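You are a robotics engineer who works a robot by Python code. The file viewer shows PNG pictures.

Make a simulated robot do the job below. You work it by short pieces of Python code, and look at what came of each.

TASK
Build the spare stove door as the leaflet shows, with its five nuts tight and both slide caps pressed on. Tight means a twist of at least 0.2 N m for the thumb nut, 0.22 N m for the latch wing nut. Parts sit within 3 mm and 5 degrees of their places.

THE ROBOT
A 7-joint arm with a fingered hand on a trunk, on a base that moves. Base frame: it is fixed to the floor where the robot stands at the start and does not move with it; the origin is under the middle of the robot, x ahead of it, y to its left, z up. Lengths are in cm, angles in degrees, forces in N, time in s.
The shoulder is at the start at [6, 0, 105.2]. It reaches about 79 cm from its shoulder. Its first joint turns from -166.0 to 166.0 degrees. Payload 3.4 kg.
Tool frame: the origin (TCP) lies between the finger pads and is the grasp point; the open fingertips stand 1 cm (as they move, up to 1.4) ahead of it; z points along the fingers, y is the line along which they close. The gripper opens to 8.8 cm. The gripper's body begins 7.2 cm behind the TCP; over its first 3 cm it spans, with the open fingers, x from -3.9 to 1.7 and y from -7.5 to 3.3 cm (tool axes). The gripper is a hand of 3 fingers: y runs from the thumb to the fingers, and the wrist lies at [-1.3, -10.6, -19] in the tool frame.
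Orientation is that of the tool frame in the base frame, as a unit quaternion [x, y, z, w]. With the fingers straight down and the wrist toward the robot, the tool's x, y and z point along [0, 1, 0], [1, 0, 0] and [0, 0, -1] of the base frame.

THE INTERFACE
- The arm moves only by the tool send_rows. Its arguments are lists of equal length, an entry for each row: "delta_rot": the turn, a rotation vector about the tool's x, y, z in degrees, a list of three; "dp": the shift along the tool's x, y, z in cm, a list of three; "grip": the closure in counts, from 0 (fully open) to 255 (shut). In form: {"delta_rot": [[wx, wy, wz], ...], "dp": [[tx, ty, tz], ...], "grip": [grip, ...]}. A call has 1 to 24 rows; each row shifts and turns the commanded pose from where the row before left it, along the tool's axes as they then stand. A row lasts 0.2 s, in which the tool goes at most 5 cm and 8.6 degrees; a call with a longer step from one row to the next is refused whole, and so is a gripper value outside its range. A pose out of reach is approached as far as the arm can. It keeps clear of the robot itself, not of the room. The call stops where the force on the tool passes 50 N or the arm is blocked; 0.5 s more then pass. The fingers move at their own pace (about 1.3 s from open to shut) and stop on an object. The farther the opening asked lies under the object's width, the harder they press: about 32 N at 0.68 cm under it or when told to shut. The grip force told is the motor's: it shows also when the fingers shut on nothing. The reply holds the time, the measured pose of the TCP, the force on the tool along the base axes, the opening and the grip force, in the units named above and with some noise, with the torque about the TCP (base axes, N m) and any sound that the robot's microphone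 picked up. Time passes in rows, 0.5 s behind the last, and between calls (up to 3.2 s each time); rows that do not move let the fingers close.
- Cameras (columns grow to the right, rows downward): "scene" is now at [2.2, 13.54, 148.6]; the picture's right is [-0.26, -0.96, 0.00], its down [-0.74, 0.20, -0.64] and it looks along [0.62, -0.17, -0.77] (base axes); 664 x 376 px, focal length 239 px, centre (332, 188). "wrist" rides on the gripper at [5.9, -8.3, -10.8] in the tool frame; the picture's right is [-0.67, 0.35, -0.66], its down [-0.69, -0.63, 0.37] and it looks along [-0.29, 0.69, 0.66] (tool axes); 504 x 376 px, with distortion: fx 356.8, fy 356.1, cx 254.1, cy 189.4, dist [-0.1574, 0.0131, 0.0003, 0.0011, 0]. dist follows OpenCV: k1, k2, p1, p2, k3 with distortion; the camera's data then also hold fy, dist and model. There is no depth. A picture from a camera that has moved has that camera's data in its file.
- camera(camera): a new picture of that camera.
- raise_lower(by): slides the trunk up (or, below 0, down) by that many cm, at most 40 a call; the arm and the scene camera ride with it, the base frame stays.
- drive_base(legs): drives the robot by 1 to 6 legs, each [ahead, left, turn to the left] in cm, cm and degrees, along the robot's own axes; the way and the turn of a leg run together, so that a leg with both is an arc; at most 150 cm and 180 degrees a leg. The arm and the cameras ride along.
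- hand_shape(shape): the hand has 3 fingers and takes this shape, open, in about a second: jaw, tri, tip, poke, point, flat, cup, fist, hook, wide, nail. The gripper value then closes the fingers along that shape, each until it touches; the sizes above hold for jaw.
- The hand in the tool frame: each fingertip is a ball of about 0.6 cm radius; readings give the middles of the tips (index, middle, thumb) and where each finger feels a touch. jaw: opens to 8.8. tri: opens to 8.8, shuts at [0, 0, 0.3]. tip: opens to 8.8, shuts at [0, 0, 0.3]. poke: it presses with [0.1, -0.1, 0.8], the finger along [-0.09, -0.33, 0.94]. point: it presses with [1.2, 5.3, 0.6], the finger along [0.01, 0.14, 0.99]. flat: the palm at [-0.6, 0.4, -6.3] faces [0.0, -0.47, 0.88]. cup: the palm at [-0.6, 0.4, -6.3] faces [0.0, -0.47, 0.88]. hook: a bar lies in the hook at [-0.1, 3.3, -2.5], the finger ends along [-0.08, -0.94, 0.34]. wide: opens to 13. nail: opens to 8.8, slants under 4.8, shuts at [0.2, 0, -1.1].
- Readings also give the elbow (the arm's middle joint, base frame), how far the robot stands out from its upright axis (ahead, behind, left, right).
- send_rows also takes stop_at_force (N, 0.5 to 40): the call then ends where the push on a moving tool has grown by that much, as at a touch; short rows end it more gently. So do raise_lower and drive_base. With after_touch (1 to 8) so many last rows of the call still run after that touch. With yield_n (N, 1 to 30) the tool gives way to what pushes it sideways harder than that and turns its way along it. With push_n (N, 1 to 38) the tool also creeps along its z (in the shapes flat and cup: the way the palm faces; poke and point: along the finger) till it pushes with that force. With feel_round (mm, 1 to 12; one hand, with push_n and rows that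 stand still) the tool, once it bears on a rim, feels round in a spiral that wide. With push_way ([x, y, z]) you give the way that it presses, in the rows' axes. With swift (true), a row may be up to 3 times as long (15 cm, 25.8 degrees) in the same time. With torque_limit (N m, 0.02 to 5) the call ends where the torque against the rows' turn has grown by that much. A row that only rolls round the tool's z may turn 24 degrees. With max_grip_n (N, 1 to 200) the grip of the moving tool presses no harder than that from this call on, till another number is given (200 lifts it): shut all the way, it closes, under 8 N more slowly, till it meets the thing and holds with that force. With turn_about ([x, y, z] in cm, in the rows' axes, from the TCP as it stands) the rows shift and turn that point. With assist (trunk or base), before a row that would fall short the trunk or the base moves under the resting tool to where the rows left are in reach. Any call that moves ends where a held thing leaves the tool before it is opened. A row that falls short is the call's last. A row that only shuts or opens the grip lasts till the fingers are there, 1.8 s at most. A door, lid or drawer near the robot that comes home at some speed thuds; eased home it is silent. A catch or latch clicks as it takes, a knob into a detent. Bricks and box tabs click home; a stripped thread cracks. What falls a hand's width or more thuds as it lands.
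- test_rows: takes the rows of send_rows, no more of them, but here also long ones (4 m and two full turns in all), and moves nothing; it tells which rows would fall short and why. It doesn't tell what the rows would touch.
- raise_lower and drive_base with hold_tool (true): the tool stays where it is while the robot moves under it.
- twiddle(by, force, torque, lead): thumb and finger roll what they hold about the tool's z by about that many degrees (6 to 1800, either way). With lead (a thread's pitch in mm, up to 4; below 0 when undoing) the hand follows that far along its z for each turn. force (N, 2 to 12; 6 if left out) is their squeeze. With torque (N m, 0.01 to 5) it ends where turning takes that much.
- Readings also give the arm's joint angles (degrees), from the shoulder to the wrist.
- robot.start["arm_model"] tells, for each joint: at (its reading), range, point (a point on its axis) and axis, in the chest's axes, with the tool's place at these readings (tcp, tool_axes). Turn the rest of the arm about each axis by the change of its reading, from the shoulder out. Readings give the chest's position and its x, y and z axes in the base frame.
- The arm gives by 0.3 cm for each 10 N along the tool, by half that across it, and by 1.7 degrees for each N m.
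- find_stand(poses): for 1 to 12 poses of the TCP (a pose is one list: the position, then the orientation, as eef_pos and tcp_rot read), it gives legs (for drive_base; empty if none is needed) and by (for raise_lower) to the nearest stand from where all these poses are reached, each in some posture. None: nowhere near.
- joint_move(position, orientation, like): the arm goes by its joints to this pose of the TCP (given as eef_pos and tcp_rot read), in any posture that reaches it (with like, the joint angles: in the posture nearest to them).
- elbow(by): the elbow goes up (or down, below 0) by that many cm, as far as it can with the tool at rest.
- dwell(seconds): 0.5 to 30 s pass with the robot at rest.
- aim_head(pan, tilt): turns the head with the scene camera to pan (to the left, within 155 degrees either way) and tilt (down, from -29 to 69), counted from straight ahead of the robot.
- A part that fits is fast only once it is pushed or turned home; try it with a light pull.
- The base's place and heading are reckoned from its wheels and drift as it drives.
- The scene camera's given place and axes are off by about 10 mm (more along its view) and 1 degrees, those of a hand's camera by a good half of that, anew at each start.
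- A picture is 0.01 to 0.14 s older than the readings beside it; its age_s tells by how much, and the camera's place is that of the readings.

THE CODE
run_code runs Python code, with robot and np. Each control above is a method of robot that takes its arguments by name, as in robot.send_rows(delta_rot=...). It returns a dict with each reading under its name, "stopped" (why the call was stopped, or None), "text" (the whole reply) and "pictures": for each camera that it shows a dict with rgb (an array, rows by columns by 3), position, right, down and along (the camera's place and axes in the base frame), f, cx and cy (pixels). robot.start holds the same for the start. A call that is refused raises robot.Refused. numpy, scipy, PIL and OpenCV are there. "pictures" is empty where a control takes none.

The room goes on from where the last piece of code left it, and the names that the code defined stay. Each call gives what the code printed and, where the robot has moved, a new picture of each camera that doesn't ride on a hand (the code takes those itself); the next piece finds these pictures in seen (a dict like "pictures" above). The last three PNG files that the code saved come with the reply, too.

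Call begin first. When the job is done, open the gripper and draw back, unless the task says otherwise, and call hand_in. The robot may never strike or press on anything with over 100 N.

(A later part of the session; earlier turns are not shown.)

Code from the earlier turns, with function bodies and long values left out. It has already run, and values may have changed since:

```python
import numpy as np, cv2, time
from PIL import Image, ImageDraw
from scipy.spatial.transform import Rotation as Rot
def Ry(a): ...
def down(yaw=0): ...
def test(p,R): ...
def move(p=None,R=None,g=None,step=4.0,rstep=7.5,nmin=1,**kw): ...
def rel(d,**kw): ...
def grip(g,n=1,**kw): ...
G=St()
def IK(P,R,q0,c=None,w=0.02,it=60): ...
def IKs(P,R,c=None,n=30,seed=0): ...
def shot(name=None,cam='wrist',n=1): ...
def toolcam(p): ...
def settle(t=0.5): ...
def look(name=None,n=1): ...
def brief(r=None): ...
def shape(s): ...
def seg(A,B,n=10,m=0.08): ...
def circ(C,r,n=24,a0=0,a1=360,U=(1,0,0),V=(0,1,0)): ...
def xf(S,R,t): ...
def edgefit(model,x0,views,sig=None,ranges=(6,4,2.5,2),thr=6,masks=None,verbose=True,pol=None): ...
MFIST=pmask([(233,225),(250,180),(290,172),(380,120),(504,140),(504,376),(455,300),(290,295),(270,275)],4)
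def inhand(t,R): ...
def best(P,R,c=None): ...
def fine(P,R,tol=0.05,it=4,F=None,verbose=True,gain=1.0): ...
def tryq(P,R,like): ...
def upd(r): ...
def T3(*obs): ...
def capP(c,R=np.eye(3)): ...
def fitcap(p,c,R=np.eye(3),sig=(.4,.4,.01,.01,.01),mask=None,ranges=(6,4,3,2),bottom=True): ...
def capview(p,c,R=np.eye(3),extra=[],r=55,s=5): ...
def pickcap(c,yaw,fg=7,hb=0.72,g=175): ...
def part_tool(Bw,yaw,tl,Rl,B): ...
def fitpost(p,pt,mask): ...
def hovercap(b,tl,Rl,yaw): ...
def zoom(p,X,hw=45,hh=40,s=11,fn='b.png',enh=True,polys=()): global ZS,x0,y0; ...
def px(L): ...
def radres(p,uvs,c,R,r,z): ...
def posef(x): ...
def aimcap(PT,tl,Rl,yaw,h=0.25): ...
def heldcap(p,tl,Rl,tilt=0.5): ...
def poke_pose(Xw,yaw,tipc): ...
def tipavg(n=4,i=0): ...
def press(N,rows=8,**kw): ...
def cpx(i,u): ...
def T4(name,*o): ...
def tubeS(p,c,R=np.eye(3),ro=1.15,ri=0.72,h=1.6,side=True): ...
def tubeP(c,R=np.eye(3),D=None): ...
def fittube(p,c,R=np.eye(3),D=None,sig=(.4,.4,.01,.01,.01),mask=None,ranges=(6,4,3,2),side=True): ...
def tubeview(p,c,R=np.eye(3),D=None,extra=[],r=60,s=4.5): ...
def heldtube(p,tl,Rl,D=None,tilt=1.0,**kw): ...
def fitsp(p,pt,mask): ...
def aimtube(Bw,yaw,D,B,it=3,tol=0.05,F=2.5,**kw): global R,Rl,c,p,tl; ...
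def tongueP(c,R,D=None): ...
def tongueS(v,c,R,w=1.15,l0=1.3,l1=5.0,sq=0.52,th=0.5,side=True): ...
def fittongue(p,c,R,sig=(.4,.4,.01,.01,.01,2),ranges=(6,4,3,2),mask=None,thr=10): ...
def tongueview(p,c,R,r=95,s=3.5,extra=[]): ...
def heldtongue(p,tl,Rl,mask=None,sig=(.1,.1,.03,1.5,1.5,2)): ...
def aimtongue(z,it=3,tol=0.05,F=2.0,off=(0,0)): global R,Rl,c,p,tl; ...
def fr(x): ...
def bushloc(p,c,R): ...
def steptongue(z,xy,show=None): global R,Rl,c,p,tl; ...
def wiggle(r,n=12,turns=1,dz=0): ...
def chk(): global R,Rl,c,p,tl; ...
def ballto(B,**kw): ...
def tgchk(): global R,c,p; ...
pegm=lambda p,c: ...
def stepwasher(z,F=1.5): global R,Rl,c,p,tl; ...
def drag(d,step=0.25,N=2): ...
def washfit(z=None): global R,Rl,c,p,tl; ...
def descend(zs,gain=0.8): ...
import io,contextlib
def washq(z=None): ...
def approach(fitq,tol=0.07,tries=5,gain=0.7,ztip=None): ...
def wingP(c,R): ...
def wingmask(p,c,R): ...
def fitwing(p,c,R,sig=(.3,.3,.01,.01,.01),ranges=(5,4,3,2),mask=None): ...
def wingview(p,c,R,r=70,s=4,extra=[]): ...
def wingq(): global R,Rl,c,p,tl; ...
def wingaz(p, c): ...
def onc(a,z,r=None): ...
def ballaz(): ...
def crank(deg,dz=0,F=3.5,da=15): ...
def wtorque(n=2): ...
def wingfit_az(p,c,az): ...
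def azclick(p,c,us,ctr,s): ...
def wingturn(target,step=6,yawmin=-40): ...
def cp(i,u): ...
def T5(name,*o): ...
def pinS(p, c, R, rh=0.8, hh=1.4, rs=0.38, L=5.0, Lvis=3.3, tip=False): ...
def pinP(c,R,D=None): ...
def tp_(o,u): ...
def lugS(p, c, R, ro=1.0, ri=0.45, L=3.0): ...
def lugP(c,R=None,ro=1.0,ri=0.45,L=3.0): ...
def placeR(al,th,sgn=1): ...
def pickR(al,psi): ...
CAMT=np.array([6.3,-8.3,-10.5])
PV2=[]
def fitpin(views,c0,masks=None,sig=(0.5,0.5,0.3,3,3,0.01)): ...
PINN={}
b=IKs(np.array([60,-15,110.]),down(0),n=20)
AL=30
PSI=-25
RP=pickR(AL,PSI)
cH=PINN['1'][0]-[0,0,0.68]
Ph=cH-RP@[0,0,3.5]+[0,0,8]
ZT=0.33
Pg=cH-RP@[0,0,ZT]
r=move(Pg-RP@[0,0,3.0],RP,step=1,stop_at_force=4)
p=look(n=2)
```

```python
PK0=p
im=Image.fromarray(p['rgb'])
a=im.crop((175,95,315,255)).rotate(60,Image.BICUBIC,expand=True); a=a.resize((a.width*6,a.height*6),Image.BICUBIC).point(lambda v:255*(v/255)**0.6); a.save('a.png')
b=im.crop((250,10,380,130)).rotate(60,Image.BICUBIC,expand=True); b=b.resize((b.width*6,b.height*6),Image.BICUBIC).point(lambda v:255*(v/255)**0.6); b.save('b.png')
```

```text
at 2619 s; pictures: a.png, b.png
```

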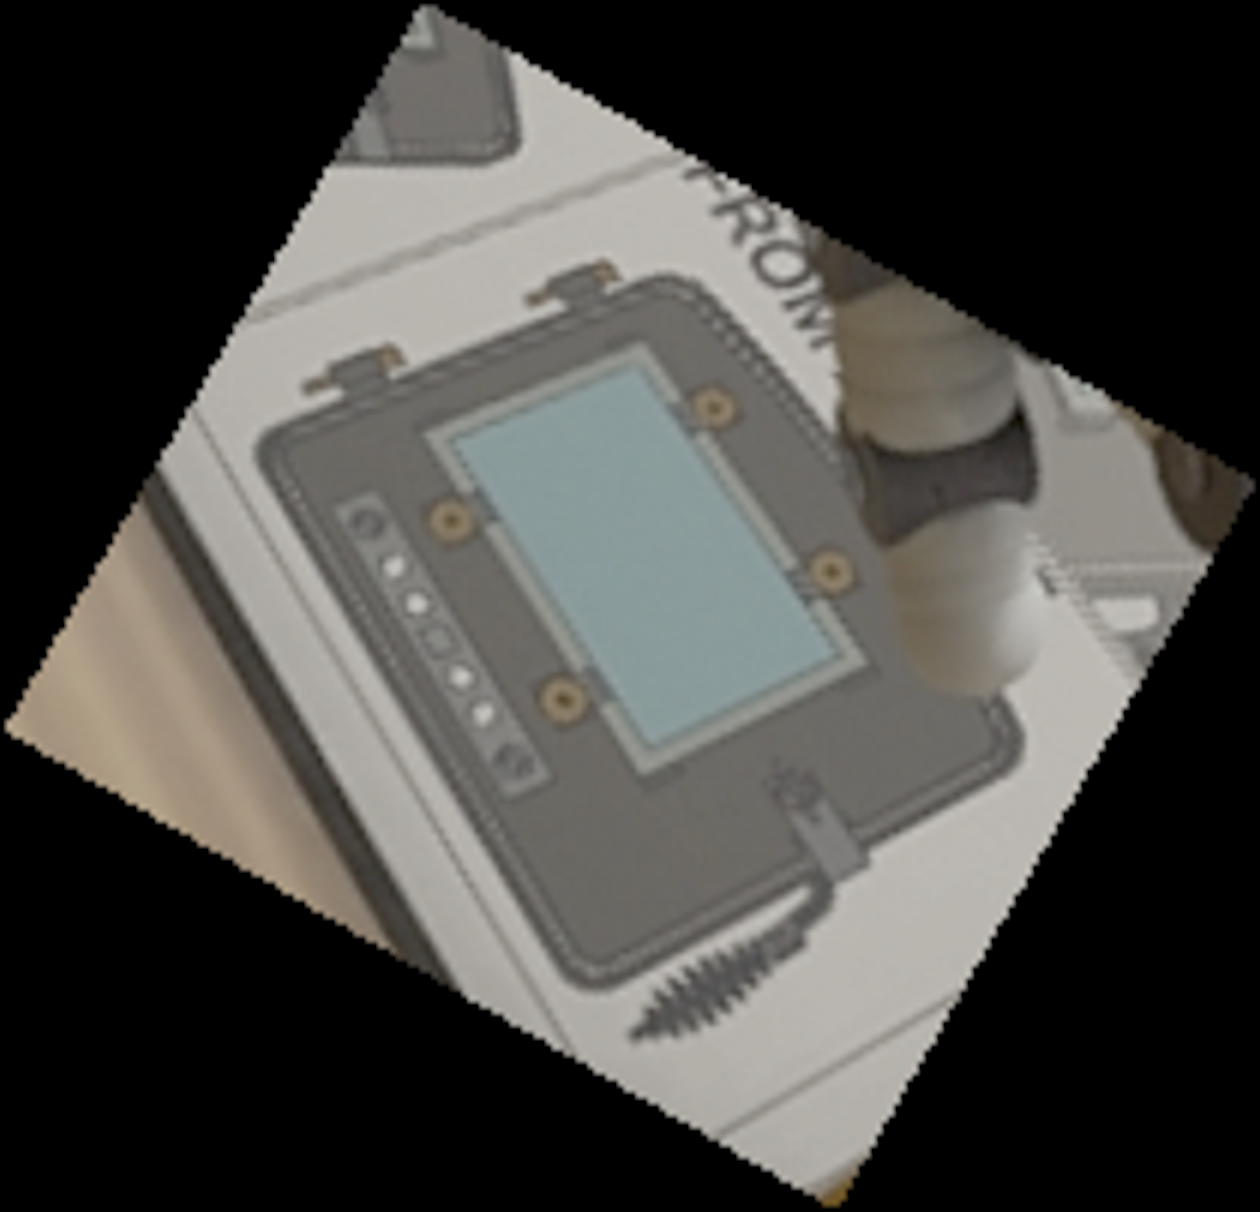

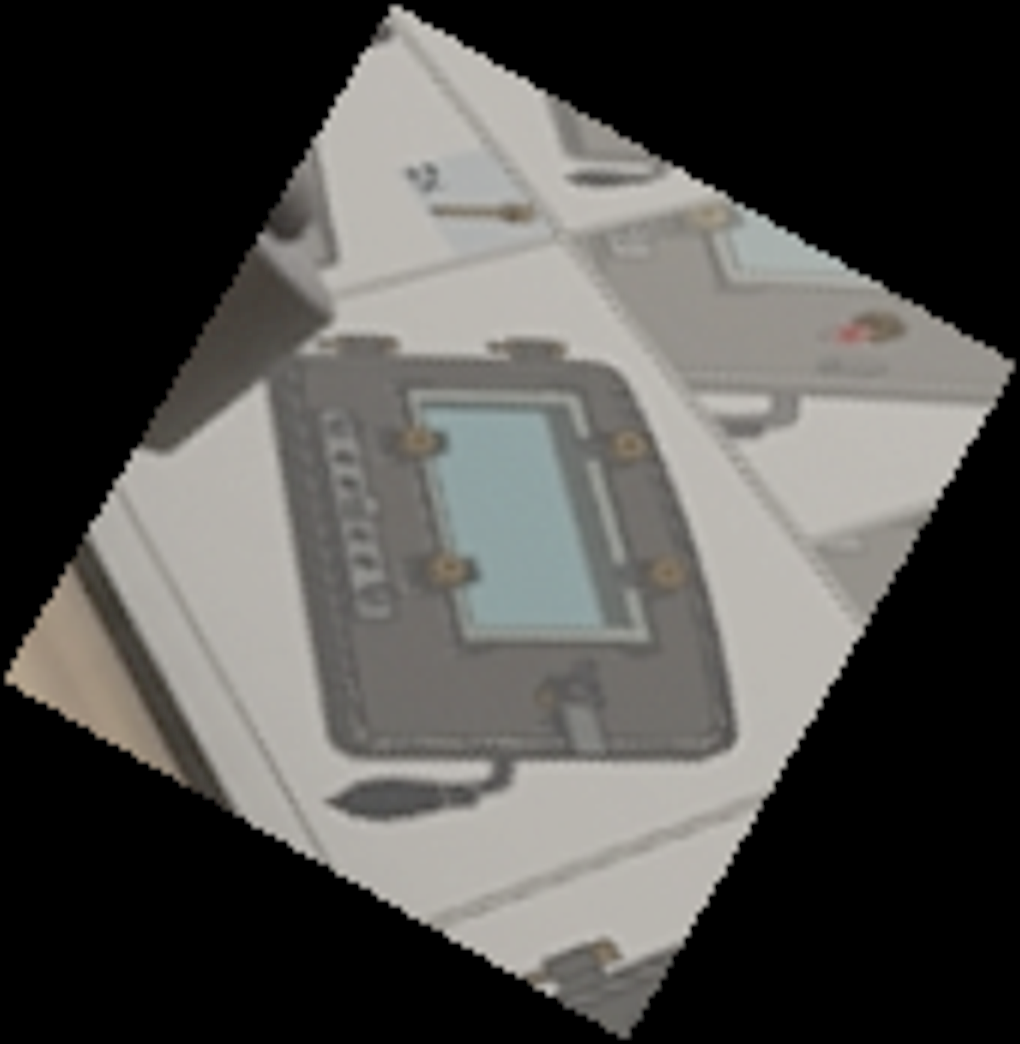

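```python
PN=dict(rh=0.78,hh=1.22,rs=0.39,L=5.75)
c,R=fitpin(PV2[2:]+[PK0],PINN['1'][0]-[0,0,0.08],masks=[MFIST]*3+[None]) if False else (PINN['1'][0]-[0,0,0.08],np.eye(3))
PINN['1']=(c,R); PINN['2']=(PINN['2'][0]-[0,0,0.08],np.eye(3))
cH=c-[0,0,0.68]; Pg=cH-RP@[0,0,ZT]
grip(168)
r=move(Pg-RP@[0,0,0.6],RP,step=0.6,stop_at_force=3); settle()
fine(Pg,RP,F=3)
p=look(n=2); PK1=p
tp=np.mean([robot.dwell(seconds=0.5)['fingertips'] for _ in range(3)],0); print(tp)
print('head in tool',G.R.T@(cH-G.p))
def ballP(p,X,r=0.6):
    v=X-p['position']; v/=np.linalg.norm(v); a=np.cross(v,[0.3,0.2,1]); a/=np.linalg.norm(a); b=np.cross(v,a)
    t=np.linspace(0,2*np.pi,40)[:,None]; return X+r*(np.cos(t)*a+np.sin(t)*b)
zoom(p,c-[0,0,1.5],hw=90,hh=70,s=7,fn='b.png',enh=False,polys=pinP(c,R)+[ballP(p,G.p+G.R@tp[i]) for i in (0,2)]);
```

```text
fine 2 err [ 0.02 -0.02  0.03] 0.24
[[-0.01  2.23  0.42]
 [-0.69 -0.24 -4.04]
 [ 0.01 -2.14  0.32]]
head in tool [0.04 0.01 0.32]
at 2627 s; pictures: scene, b.png
```

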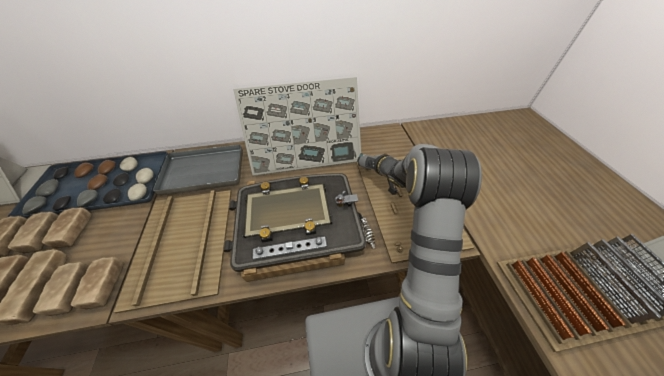

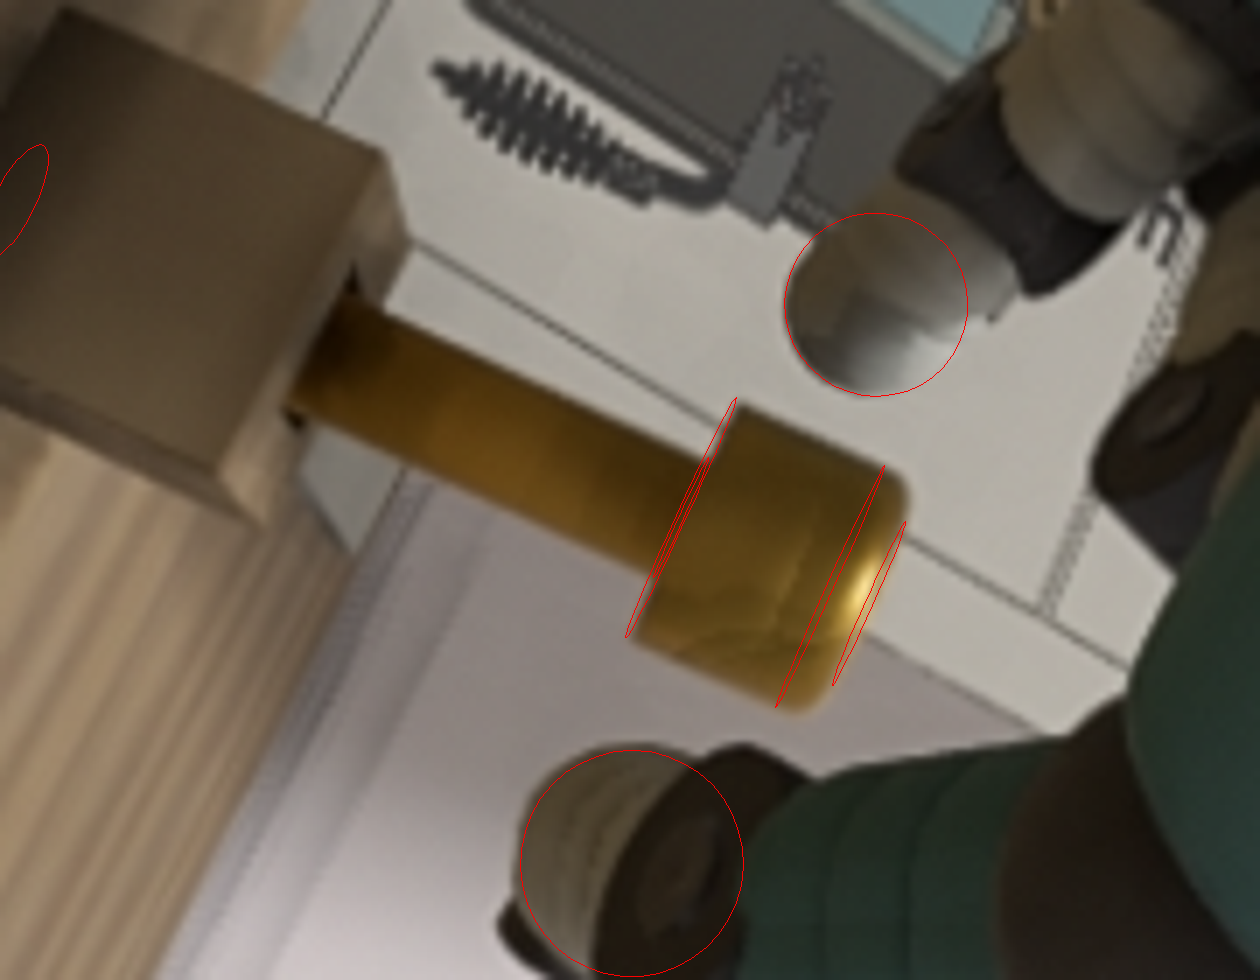

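```python
grip(188,max_grip_n=7)
r=grip(255,max_grip_n=7); brief(r); settle()
p=look(n=2); PK2=p
tp=np.mean([robot.dwell(seconds=0.5)['fingertips'] for _ in range(2)],0); print(tp)
zoom(p,c-[0,0,1.5],hw=90,hh=70,s=7,fn='b.png',enh=False,polys=pinP(c,R)+[ballP(p,G.p+G.R@tp[i]) for i in (0,2)]);
print(G.r['text'])
```

```text
p [ 75.62 -19.84  91.19] | ft_force: [0.2, 0.3, 0.1] | mean force: [0.16, -0.11, 0.08] | torque: [0.03, -0.04, -0.03] | finger_gap: 0.97 | finger_force: 7.2 | fingertips: [[-0.04, 1.24, 0.32], [-0.68, -0.27, -4.5], [0.04, -1.05, 0.33]] | touch: [[0.04, 0.8, 0.36], -, [0.06, -0.68, 0.26]] | joint angles: [17.9, 38.4, -0.4, 102.5, -56.5, -37.9, -35.8] | joints allow a turn about the tool's z of: [360.0, -230.0]
[[-0.04  1.24  0.32]
 [-0.69 -0.24 -4.96]
 [ 0.04 -1.05  0.33]]
clock: 2630.1
eef_pos: [75.59, -19.8, 91.23]
tcp_rot: [0.186, 0.846, -0.109, 0.488]
ft_force: [0.3, -0.2, -0.9]
mean force: [-0.12, -0.09, 0.18]
torque: [-0.01, -0.01, -0.02]
finger_gap: 0.96
finger_force: 7.4
shape: tip
fingertips: [[-0.04, 1.24, 0.32], [-0.69, -0.24, -4.96], [0.04, -1.05, 0.33]]
touch: [[0.06, 0.83, 0.32], -, [0.01, -0.71, 0.24]]
joint angles: [17.9, 38.4, -0.4, 102.5, -56.5, -37.9, -35.8]
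elbow: [35.67, -16.19, 123.98]
trunk travel left (down, up): [-52.9, 6.1]
robot x, y, heading: [11.35, -10.08, 0.6]
stands out: [65.5, 26.6, 27.1, 27.1]
chest position: [11.63, -10.42, 105.53]
chest axes: [[1.0, 0.0084, 0.0001], [-0.0084, 1.0, -0.0003], [-0.0001, 0.0003, 1.0]]
head pan, tilt: [-10.0, 50.1]
at 2631 s; pictures: scene, b.png
```

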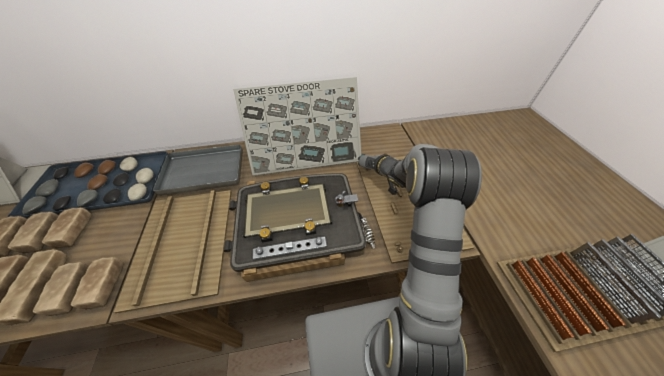

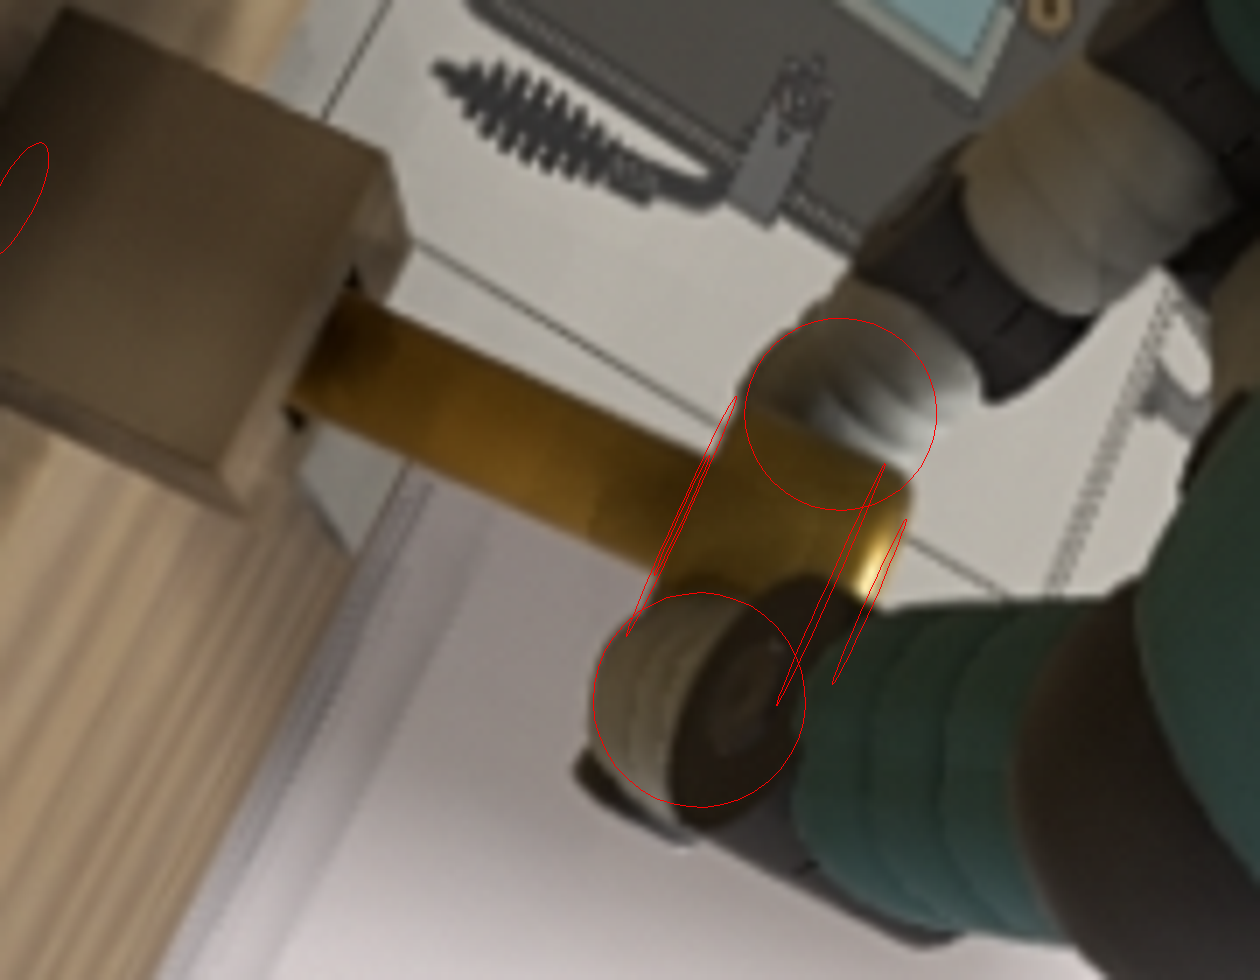

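```python
TL0,RL0=inhand(c+[0,0,0.03],np.eye(3)); print(TL0,RL0[:,2])
r=rel([0,0,2.6]) if False else move(G.p+[0,0,2.8],RP,step=0.4,stop_at_force=5); brief(r)
r=move(G.p+[0,0,2.5],RP,step=0.8); settle()
p=look(n=3); PK3=p
cw,Rw=G.p+G.R@TL0,G.R@RL0
zoom(p,cw-[0,0,3.0],hw=90,hh=70,s=7,fn='b.png',enh=False,polys=pinP(cw,Rw));
brief(G.r)
```

```text
[-0.57  0.02 -0.04] [-0.87 -0.   -0.5 ]
p [ 75.71 -19.79  93.94] | ft_force: [0.7, -0.1, 0.6] | torque: [-0.01, 0.01, 0.01] | finger_gap: 0.96 | finger_force: 7.0 | fingertips: [[-0.04, 1.24, 0.32], [-0.69, -0.24, -4.96], [0.04, -1.05, 0.33]] | touch: [[0.05, 0.8, 0.4], -, [0.0, -0.78, 0.2]] | joint angles: [18.1, 34.4, 0.1, 102.9, -60.0, -35.7, -30.7] | joints allow a turn about the tool's z of: [360.0, -240.0]
p [ 75.67 -20.01  96.61] | ft_force: [-1.1, 0.5, -0.4] | mean force: [0.11, 0.26, -0.18] | torque: [0.0, 0.0, -0.01] | finger_gap: 0.96 | finger_force: 6.8 | fingertips: [[-0.04, 1.24, 0.32], [-0.69, -0.24, -4.96], [0.04, -1.05, 0.33]] | touch: [[-0.01, 0.78, 0.35], -, [0.03, -0.73, 0.31]] | joint angles: [18.7, 30.9, 0.2, 102.9, -64.7, -34.9, -25.9]
at 2636 s; pictures: scene, b.png
```

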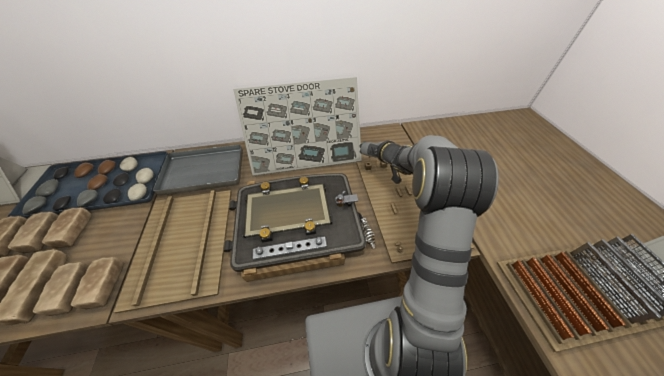

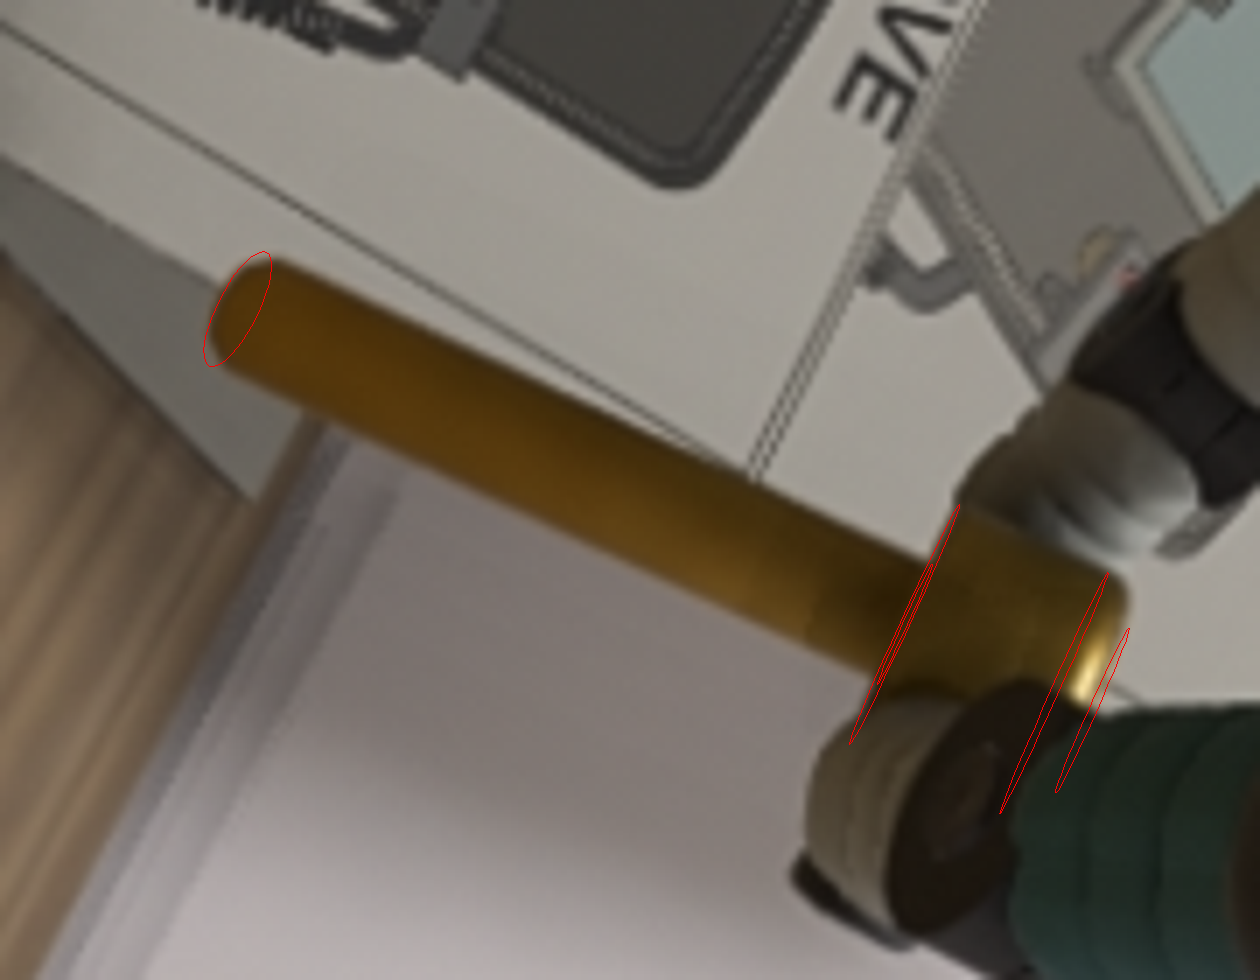

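```python
def heldS(p,c,R):
    v=R.T@(p['position']-c); az=np.arctan2(v[1],v[0]); azd=np.degrees(az); S=[]
    rs,L,hh,rh=PN['rs'],PN['L'],PN['hh'],PN['rh']
    n=np.array([-np.sin(az),np.cos(az),0])
    for s in(1,-1): S.append(seg(s*rs*n+[0,0,-hh-0.15],s*rs*n+[0,0,-L+0.25],24,m=0.0))
    S.append(circ([0,0,-L+0.01],rs-0.1,8,azd-50,azd+50) if v[2]<-L else circ([0,0,-L+0.03],rs-0.07,8,azd-55,azd+55))
    return xf(np.concatenate(S),R,c)
def heldpin(p,tl,Rl,sig=(0.05,0.05,0.05,4,4,0.01),ranges=(8,5,3,2),masks=None,verbose=True):
    # perturb about the pinch point (0.68 below the head's top), in the pin's own axes
    def pose(x):
        R=Rl@Rot.from_rotvec(x[3:6],degrees=True).as_matrix(); pp=tl+Rl@[0,0,-0.68]+Rl@x[:3]
        return pp-R@[0,0,-0.68],R
    def m(x,k):
        t,R=pose(x); return heldS(p,G.p+G.R@t,G.R@R)
    x=edgefit(m,np.zeros(6),[p],sig=sig,ranges=ranges,thr=6,masks=masks,verbose=verbose)
    return pose(x)
def tipof(t,R): return t+R@[0,0,-PN['L']]
TL,RL=heldpin(PK3,TL0,RL0); print(tipof(TL0,RL0),tipof(TL,RL))
Pm=np.array([58,-18,108.])
q=G.q.copy(); ch=None
Rs_=[(G.p+[0,0,5],RP),(np.array([68,-20,106.]),RP)]+[(Pm+[6*(1-s),0,0],pickR(AL,PSI+(-90-PSI)*s)) for s in (0.25,0.5,0.75,1)]+[(Pm,Ry(a)@pickR(AL,-90)) for a in (20,45,70,90)]+[(Pm,placeR(AL,72))]
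for P,R in Rs_:
    q,e,el=IK(P,R,q); print(P,q.round(0),round(e,2),'tipdir',(-R@RL[:,2]).round(2),'y',R[:,1].round(2))
```

```text
fit [0.01, 0.01, -0.33, 1.38, -8.52, 0.0] n 56 med 0.1 inl 56
[4.41 0.04 2.84] [4.33 0.48 3.52]
[ 75.67 -20.01 101.61] [ 18.  25.  -0. 101. -76. -32. -12.] 0.0 tipdir [ 0.15  0.03 -0.99] y [0.42 0.91 0.  ]
[ 68. -20. 106.] [ 20.   6.  -2. 118. -83. -35.  -7.] 0.0 tipdir [ 0.15  0.03 -0.99] y [0.42 0.91 0.  ]
[ 62.5 -18.  108. ] [ 22. -12.   9. 133. -59. -14. -16.] 0.0 tipdir [ 0.15 -0.02 -0.99] y [ 0.66  0.75 -0.  ]
[ 61. -18. 108.] [ 65. -26.  56. 134. -37.  -6. -13.] 0.0 tipdir [ 0.14 -0.06 -0.99] y [0.84 0.54 0.  ]
[ 59.5 -18.  108. ] [ 75. -37.  69. 130. -29.   8.  -2.] 0.0 tipdir [ 0.12 -0.1  -0.99] y [0.96 0.28 0.  ]
[ 58. -18. 108.] [ 82. -44.  78. 123. -23.  25.   6.] 0.0 tipdir [ 0.09 -0.12 -0.99] y [1. 0. 0.]
[ 58. -18. 108.] [ 92. -32.  89. 110. -22.  44. -13.] 0.0 tipdir [-0.26 -0.12 -0.96] y [ 0.94  0.   -0.34]
[ 58. -18. 108.] [116. -34. 107.  92. -12.  65. -38.] 0.0 tipdir [-0.64 -0.12 -0.76] y [ 0.71  0.   -0.71]
[ 58. -18. 108.] [134. -45. 119.  73.  -7.  87. -59.] 0.0 tipdir [-0.9  -0.12 -0.42] y [ 0.34  0.   -0.94]
[ 58. -18. 108.] [144. -55. 124.  59.  -7. 103. -73.] 0.0 tipdir [-0.99 -0.12 -0.09] y [ 0.  0. -1.]
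[ 58. -18. 108.] [152. -50. 129.  54.   2. 107. -80.] 0.0 tipdir [-0.99 -0.08 -0.12] y [ 0.    0.31 -0.95]
at 2636 s; pictures: none, as the robot has not moved
```

```python
def pinoffs(p,tl,Rl,ranges=(10,6,3,2),masks=None,verbose=False,fitr=True):
    # lateral offsets (at pinch and tip) and axial offset of the tip, in the directions the camera sees
    a=Rl[:,2]; pp=tl-0.68*a; v=CAMT-pp; v-=a*(v@a); v/=np.linalg.norm(v); n=np.cross(a,v); Lp=PN['L']-0.68
    def pose(x):
        h=pp+n*x[0]+a*x[2]; t=pp-a*Lp+n*x[1]+a*x[2]; z=(h-t)/np.linalg.norm(h-t)
        R=np.c_[v,np.cross(z,v),z]; return h+0.68*z,R
    rs0=PN['rs']
    def m(x,k):
        t,R=pose(x); PN['rs']=rs0+x[3]; S=heldS(p,G.p+G.R@t,G.R@R); PN['rs']=rs0; return S
    x=edgefit(m,np.zeros(4),[p],sig=(1,1,1,0.1),ranges=ranges,thr=6,masks=masks,verbose=verbose)
    print('lat head %.3f lat tip %.3f axial %.3f dr %.3f'%tuple(x),'n',n.round(2),'v',v.round(2))
    return x,pose(x),n,v
x,(TL,RL),n_,v_=pinoffs(PK3,TL0,RL0)
TL1,RL1=TL,RL
move(G.p+[0,0,5],RP,step=2); move([66,-20,107],RP,step=2.5); settle()
p=look(n=2); pinoffs(p,TL1,RL1); brief(G.r)
```

```text
lat head -0.013 lat tip -0.016 axial -0.055 dr -0.016 n [-0.27 -0.83  0.48] v [ 0.42 -0.55 -0.72]
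lat head 0.023 lat tip 0.133 axial 0.017 dr -0.013 n [-0.27 -0.83  0.48] v [ 0.42 -0.56 -0.72]
p [ 66.1  -20.14 107.05] | ft_force: [-0.5, -0.3, -1.7] | mean force: [0.15, 0.11, -0.45] | torque: [-0.01, -0.02, -0.04] | finger_gap: 0.96 | finger_force: 6.7 | fingertips: [[-0.04, 1.24, 0.32], [-0.69, -0.24, -4.96], [0.04, -1.05, 0.33]] | touch: [[0.01, 0.79, 0.24], -, [0.02, -0.66, 0.29]] | joint angles: [21.5, 1.8, -2.5, 120.6, -86.1, -36.0, -3.9]
at 2639 s; pictures: scene
```

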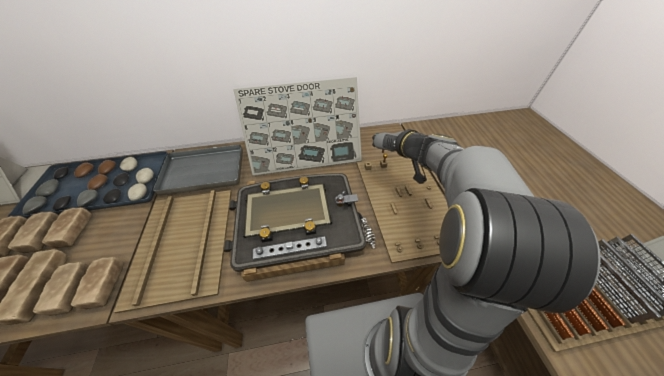

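```python
cw,Rw=G.p+G.R@TL1,G.R@RL1
zoom(p,cw-[0,0,3.0],hw=90,hh=70,s=6,fn='b.png',enh=False,polys=pinP(cw,Rw));
Pm=np.array([69,-24,102.])
q=G.q.copy()
Rs_=[(Pm,RP)]+[(Pm,pickR(AL,PSI+(-90-PSI)*s)) for s in (0.25,0.5,0.75,1)]+[(Pm-[a/9,0,0],Ry(a)@pickR(AL,-90)) for a in (20,45,70,90)]+[(Pm-[10,0,0],placeR(AL,72))]
for P,R in Rs_:
    q,e,el=IK(P,R,q); print(P,q.round(0),round(e,2),'tipdir',(-R@RL1[:,2]).round(2),'y',R[:,1].round(2),'cam',(P+R@CAMT).round(0))
```

```text
[ 69. -24. 102.] [ 24.  16.  -4. 114. -79. -40. -15.] 0.0 tipdir [ 0.  0. -1.] y [0.42 0.91 0.  ] cam [ 54. -26. 102.]
[ 69. -24. 102.] [ 15.  12.  -5. 119. -49. -24. -32.] 0.0 tipdir [ 0.  0. -1.] y [ 0.66  0.75 -0.  ] cam [ 54. -22. 102.]
[ 69. -24. 102.] [-16.  13. -29. 119.   7. -17. -70.] 0.0 tipdir [ 0.  0. -1.] y [0.84 0.54 0.  ] cam [ 55. -18. 102.]
[ 69. -24. 102.] [-57.  38. -72. 113.  32.  -6. -62.] 0.0 tipdir [ 0.  0. -1.] y [0.96 0.28 0.  ] cam [ 58. -15. 102.]
[ 69. -24. 102.] [-60.  66. -86. 102.  35.  18. -37.] 0.0 tipdir [ 0.  0. -1.] y [1. 0. 0.] cam [ 61. -12. 102.]
[ 66.78 -24.   102.  ] [-56.  61. -85.  94.  28.  36. -47.] 0.0 tipdir [-0.34  0.   -0.94] y [ 0.94  0.   -0.34] cam [ 59. -12. 105.]
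[ 64. -24. 102.] [-48.  61. -80.  82.  21.  59. -59.] 0.0 tipdir [-0.7   0.   -0.71] y [ 0.71  0.   -0.71] cam [ 58. -12. 108.]
[ 61.22 -24.   102.  ] [-39.  64. -75.  70.  16.  79. -71.] 0.0 tipdir [-0.94  0.   -0.35] y [ 0.34  0.   -0.94] cam [ 58. -12. 110.]
[ 59. -24. 102.] [-34.  69. -72.  63.  10.  92. -82.] 0.0 tipdir [-1.  0. -0.] y [ 0.  0. -1.] cam [ 59. -12. 110.]
[ 59. -24. 102.] [-27.  62. -66.  58.  17.  98. -89.] 0.0 tipdir [-1.    0.01 -0.  ] y [ 0.    0.31 -0.95] cam [ 59. -15. 114.]
at 2639 s; pictures: b.png
```

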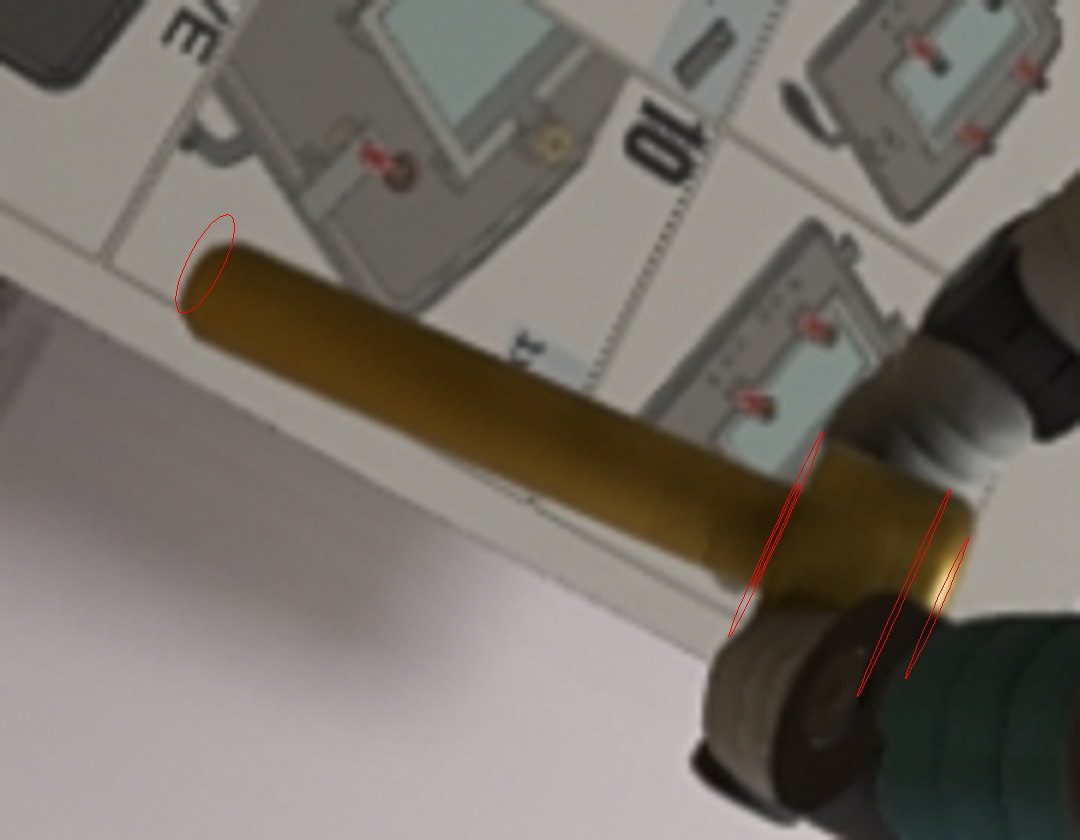

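```python
for i in range(3):
    p=look(n=2); pinoffs(p,TL1,RL1); print(G.r['clock'] if 'clock' in G.r else '',G.r['fingertips'],G.r['finger_force'])
    upd(robot.dwell(seconds=2))
```

```text
lat head 0.023 lat tip 0.133 axial 0.017 dr -0.013 n [-0.27 -0.83  0.48] v [ 0.42 -0.56 -0.72]
2639.8 [[-0.04, 1.24, 0.32], [-0.69, -0.24, -4.96], [0.04, -1.05, 0.33]] 6.9
lat head 0.019 lat tip -0.030 axial -0.009 dr -0.015 n [-0.27 -0.83  0.48] v [ 0.42 -0.56 -0.72]
2642.3 [[-0.04, 1.24, 0.32], [-0.69, -0.24, -4.96], [0.04, -1.05, 0.33]] 7.1
lat head 0.022 lat tip 0.078 axial 0.006 dr -0.013 n [-0.27 -0.83  0.48] v [ 0.42 -0.56 -0.72]
2644.8 [[-0.04, 1.24, 0.32], [-0.69, -0.24, -4.96], [0.04, -1.05, 0.33]] 7.5
at 2647 s; pictures: scene
```

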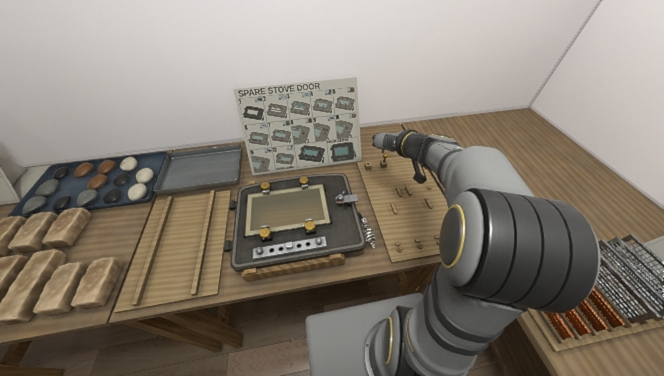

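```python
for i in range(10):
    p=robot.camera(camera='wrist')
    pw=p['pictures']['wrist']; pw=toolcam(pw) if False else None
    r=robot.dwell(seconds=0.5); upd(r)
    p=shot()
    with contextlib.redirect_stdout(io.StringIO()): x,_,_,_=pinoffs(p,TL1,RL1)
    print(r['clock'],x.round(3),r['finger_force'],r['fingertips'][0],r['fingertips'][2])
```

```text
2647.3 [ 0.02  0.08  0.01 -0.01] 7.1 [-0.04, 1.24, 0.32] [0.04, -1.05, 0.33]
2647.8 [ 0.02  0.08  0.01 -0.01] 6.8 [-0.04, 1.24, 0.32] [0.04, -1.05, 0.33]
2648.3 [ 0.02  0.08  0.01 -0.01] 7.1 [-0.04, 1.24, 0.32] [0.04, -1.05, 0.33]
2648.8 [ 0.02  0.08  0.01 -0.01] 7.3 [-0.04, 1.24, 0.32] [0.04, -1.05, 0.33]
2649.4 [ 0.02  0.08  0.01 -0.01] 7.0 [-0.04, 1.24, 0.32] [0.04, -1.05, 0.33]
2649.9 [ 0.02  0.08  0.01 -0.01] 7.4 [-0.04, 1.24, 0.32] [0.04, -1.05, 0.33]
2650.4 [ 0.02  0.08  0.01 -0.01] 7.0 [-0.04, 1.24, 0.32] [0.04, -1.05, 0.33]
2650.9 [ 0.02  0.08  0.01 -0.01] 6.7 [-0.04, 1.24, 0.32] [0.04, -1.05, 0.33]
2651.4 [ 0.02  0.08  0.01 -0.01] 7.3 [-0.04, 1.24, 0.32] [0.04, -1.05, 0.33]
2651.9 [ 0.02  0.08  0.01 -0.01] 7.3 [-0.04, 1.24, 0.32] [0.04, -1.05, 0.33]
at 2652 s; pictures: scene
```

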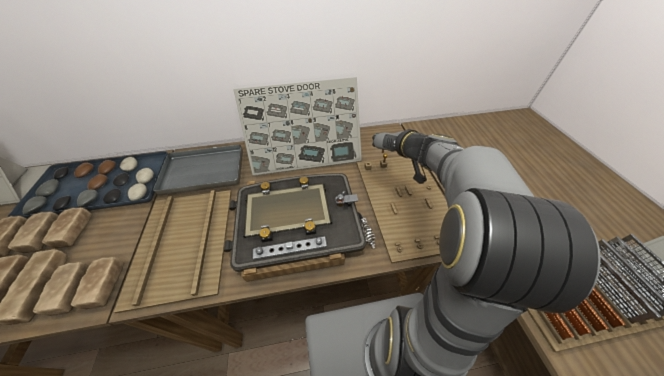

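```python
Pm=np.array([69,-24,103.])
for P,R in [(Pm,RP)]+[(Pm,pickR(AL,PSI+(-80-PSI)*s)) for s in (0.5,1)]+[(Pm-[a/9,0,0],Ry(a)@pickR(AL,-90+10*(1-a/90))) for a in (30,60,90)]:
    tx=test(P,R)
    if not tx.startswith('every'): print(tx); break
    r=move(P,R,step=2,rstep=5); print(G.p,G.q,r['elbow'],r['stopped'])
settle()
p=look(n=2); pinoffs(p,TL1,RL1); brief(G.r)
cw,Rw=G.p+G.R@TL1,G.R@RL1
zoom(p,cw-Rw[:,2]*3,hw=90,hh=70,s=6,fn='b.png',enh=False,polys=pinP(cw,Rw));
```

```text
[ 68.87 -24.07 102.95] [ 23.9  14.5  -4.3 113.2 -81.4 -40.5 -11.7] [26.92, -14.09, 129.81] None
[ 69.1  -23.87 103.05] [  1.9  10.3 -11.8 119.1  -7.5 -16.1 -62.4] [25.78, -11.35, 130.62] None
[ 69.01 -24.06 103.03] [ -34.5   22.1  -40.2  108.8   87.8  -25.3 -128.8] [29.18, -5.11, 128.72] None
would fall short: row 1 (row 1: joint 7 at its end (1 is at the shoulder); short by 1.2 cm and 10.0 degrees; another posture of the arm reaches the last pose; with assist the robot looks for a place from which the rows are in reach)
fingertips at the last pose, as now bent (base frame): [[66.6, -24.1, 102.3], [66.5, -20.2, 106.0], [64.6, -24.4, 103.4]]
lat head 0.015 lat tip 0.110 axial 0.018 dr -0.014 n [-0.27 -0.83  0.48] v [ 0.42 -0.56 -0.72]
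p [ 69.04 -24.16 103.04] | ft_force: [0.2, 0.0, 0.1] | mean force: [0.04, 0.18, -0.11] | torque: [-0.02, 0.02, -0.01] | finger_gap: 0.96 | finger_force: 6.7 | fingertips: [[-0.04, 1.24, 0.32], [-0.69, -0.24, -4.96], [0.04, -1.05, 0.33]] | touch: [[0.0, 0.79, 0.31], -, [0.0, -0.67, 0.35]] | joint angles: [-34.4, 22.3, -40.2, 108.6, 87.8, -25.3, -128.8]
at 2658 s; pictures: scene, b.png
```

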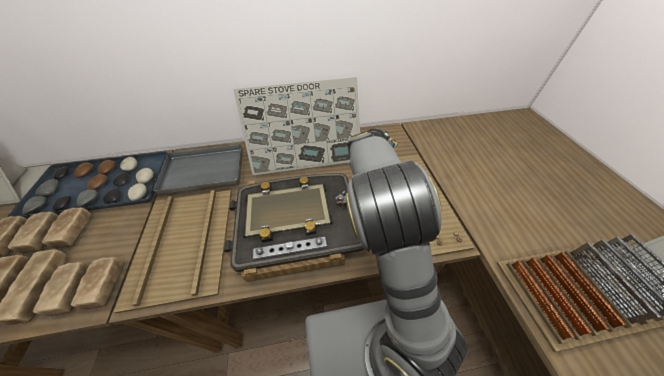

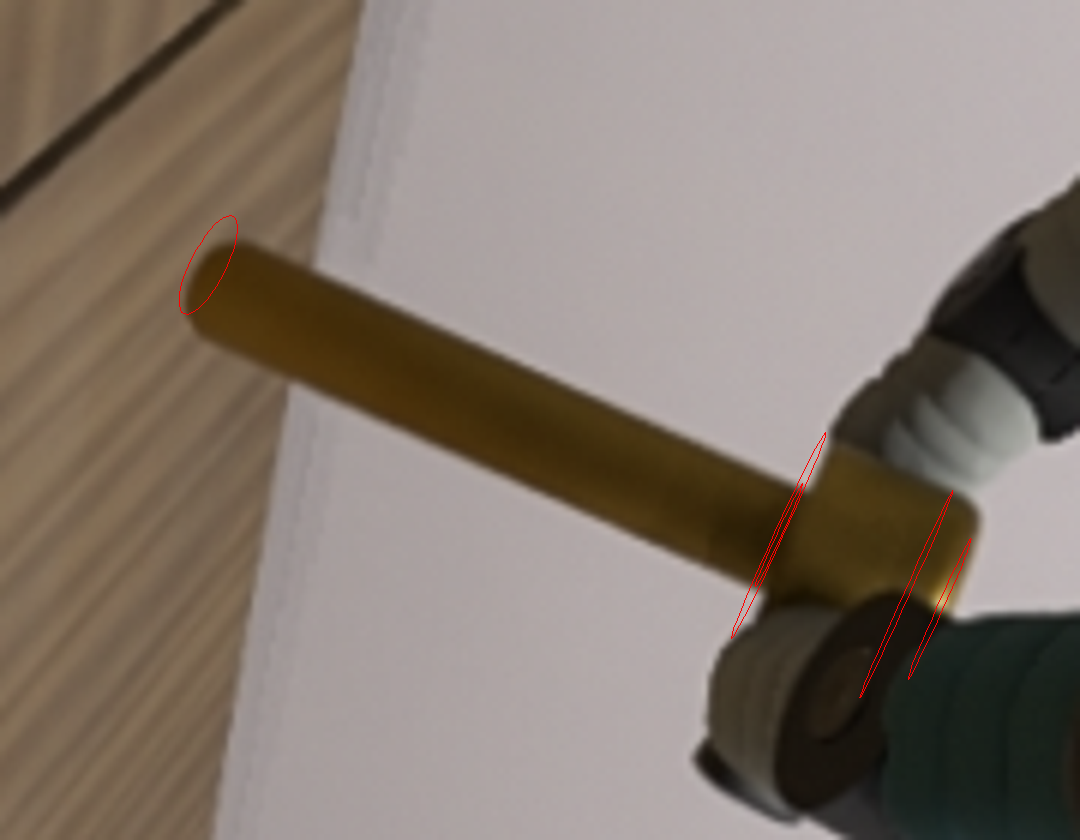

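```python
r=move(Pm,pickR(AL,-53),step=2,rstep=5); print(G.q)
Rn_=Ry(35)@pickR(AL,-72); Pn_=np.array([66,-22,104.])
q,e,el=IK(Pn_,Rn_,[-10,25,-15,100,0,30,-60]); print(q.round(0),e,(-Rn_@RL1[:,2]).round(2),Rn_[:,1].round(2))
if e<0.1:
    tryq(Pn_,Rn_,q)
    for P,R in [([62,-22,104],Ry(60)@pickR(AL,-84)),([58,-22,104],placeR(AL,80))]:
        tx=test(P,R)
        if not tx.startswith('every'): print(tx); break
        r=move(P,R,step=2,rstep=5); print(G.p,G.q,r['elbow'],r['stopped'])
settle()
p=look(n=2); pinoffs(p,TL1,RL1); brief(G.r)
cw,Rw=G.p+G.R@TL1,G.R@RL1
zoom(p,cw-Rw[:,2]*3,hw=90,hh=70,s=6,fn='b.png',enh=False,polys=pinP(cw,Rw));
```

```text
[  0.7  10.3 -13.  119.2  -8.  -16.  -61.1]
[-23.  21. -29.  91. -25.  45. -38.] 3.383028070906761e-12 [-0.57  0.   -0.82] [ 0.78  0.31 -0.55]
want [-23.  21. -29.  91. -25.  45. -38.] 0.0
p [ 66.06 -22.   103.87] | ft_force: [0.4, 0.3, 0.1] | torque: [-0.01, 0.0, 0.02] | finger_gap: 0.96 | finger_force: 7.3 | fingertips: [[-0.04, 1.24, 0.32], [-0.69, -0.24, -4.96], [0.05, -1.05, 0.27]] | touch: [[-0.02, 0.77, 0.35], -, [0.09, -0.72, 0.3]] | joint angles: [-24.1, 21.8, -30.4, 91.3, -24.3, 44.4, -37.6]
[ 62.02 -22.07 104.12] [-22.2  35.2 -28.9  74.3 -23.4  75.1 -46.1] [34.52, -5.09, 125.12] None
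[ 58.   -21.94 104.1 ] [-15.6  45.1 -24.7  62.3 -20.5  99.  -66.3] [37.71, -6.07, 121.58] None
lat head -0.178 lat tip 0.041 axial -0.040 dr -0.205 n [-0.27 -0.83  0.48] v [ 0.42 -0.56 -0.72]
p [ 58.   -21.99 104.09] | ft_force: [-0.3, -0.3, -0.3] | mean force: [0.15, 0.42, -0.57] | torque: [0.0, 0.01, 0.0] | finger_gap: 0.91 | finger_force: 6.8 | fingertips: [[-0.04, 1.24, 0.32], [-0.69, -0.24, -4.96], [-0.15, -1.12, 0.35]] | touch: [[0.04, 0.96, 0.36], -, [-0.04, -0.69, 0.31]] | joint angles: [-15.6, 45.0, -24.7, 62.5, -20.6, 98.8, -66.1]
at 2667 s; pictures: scene, b.png
```

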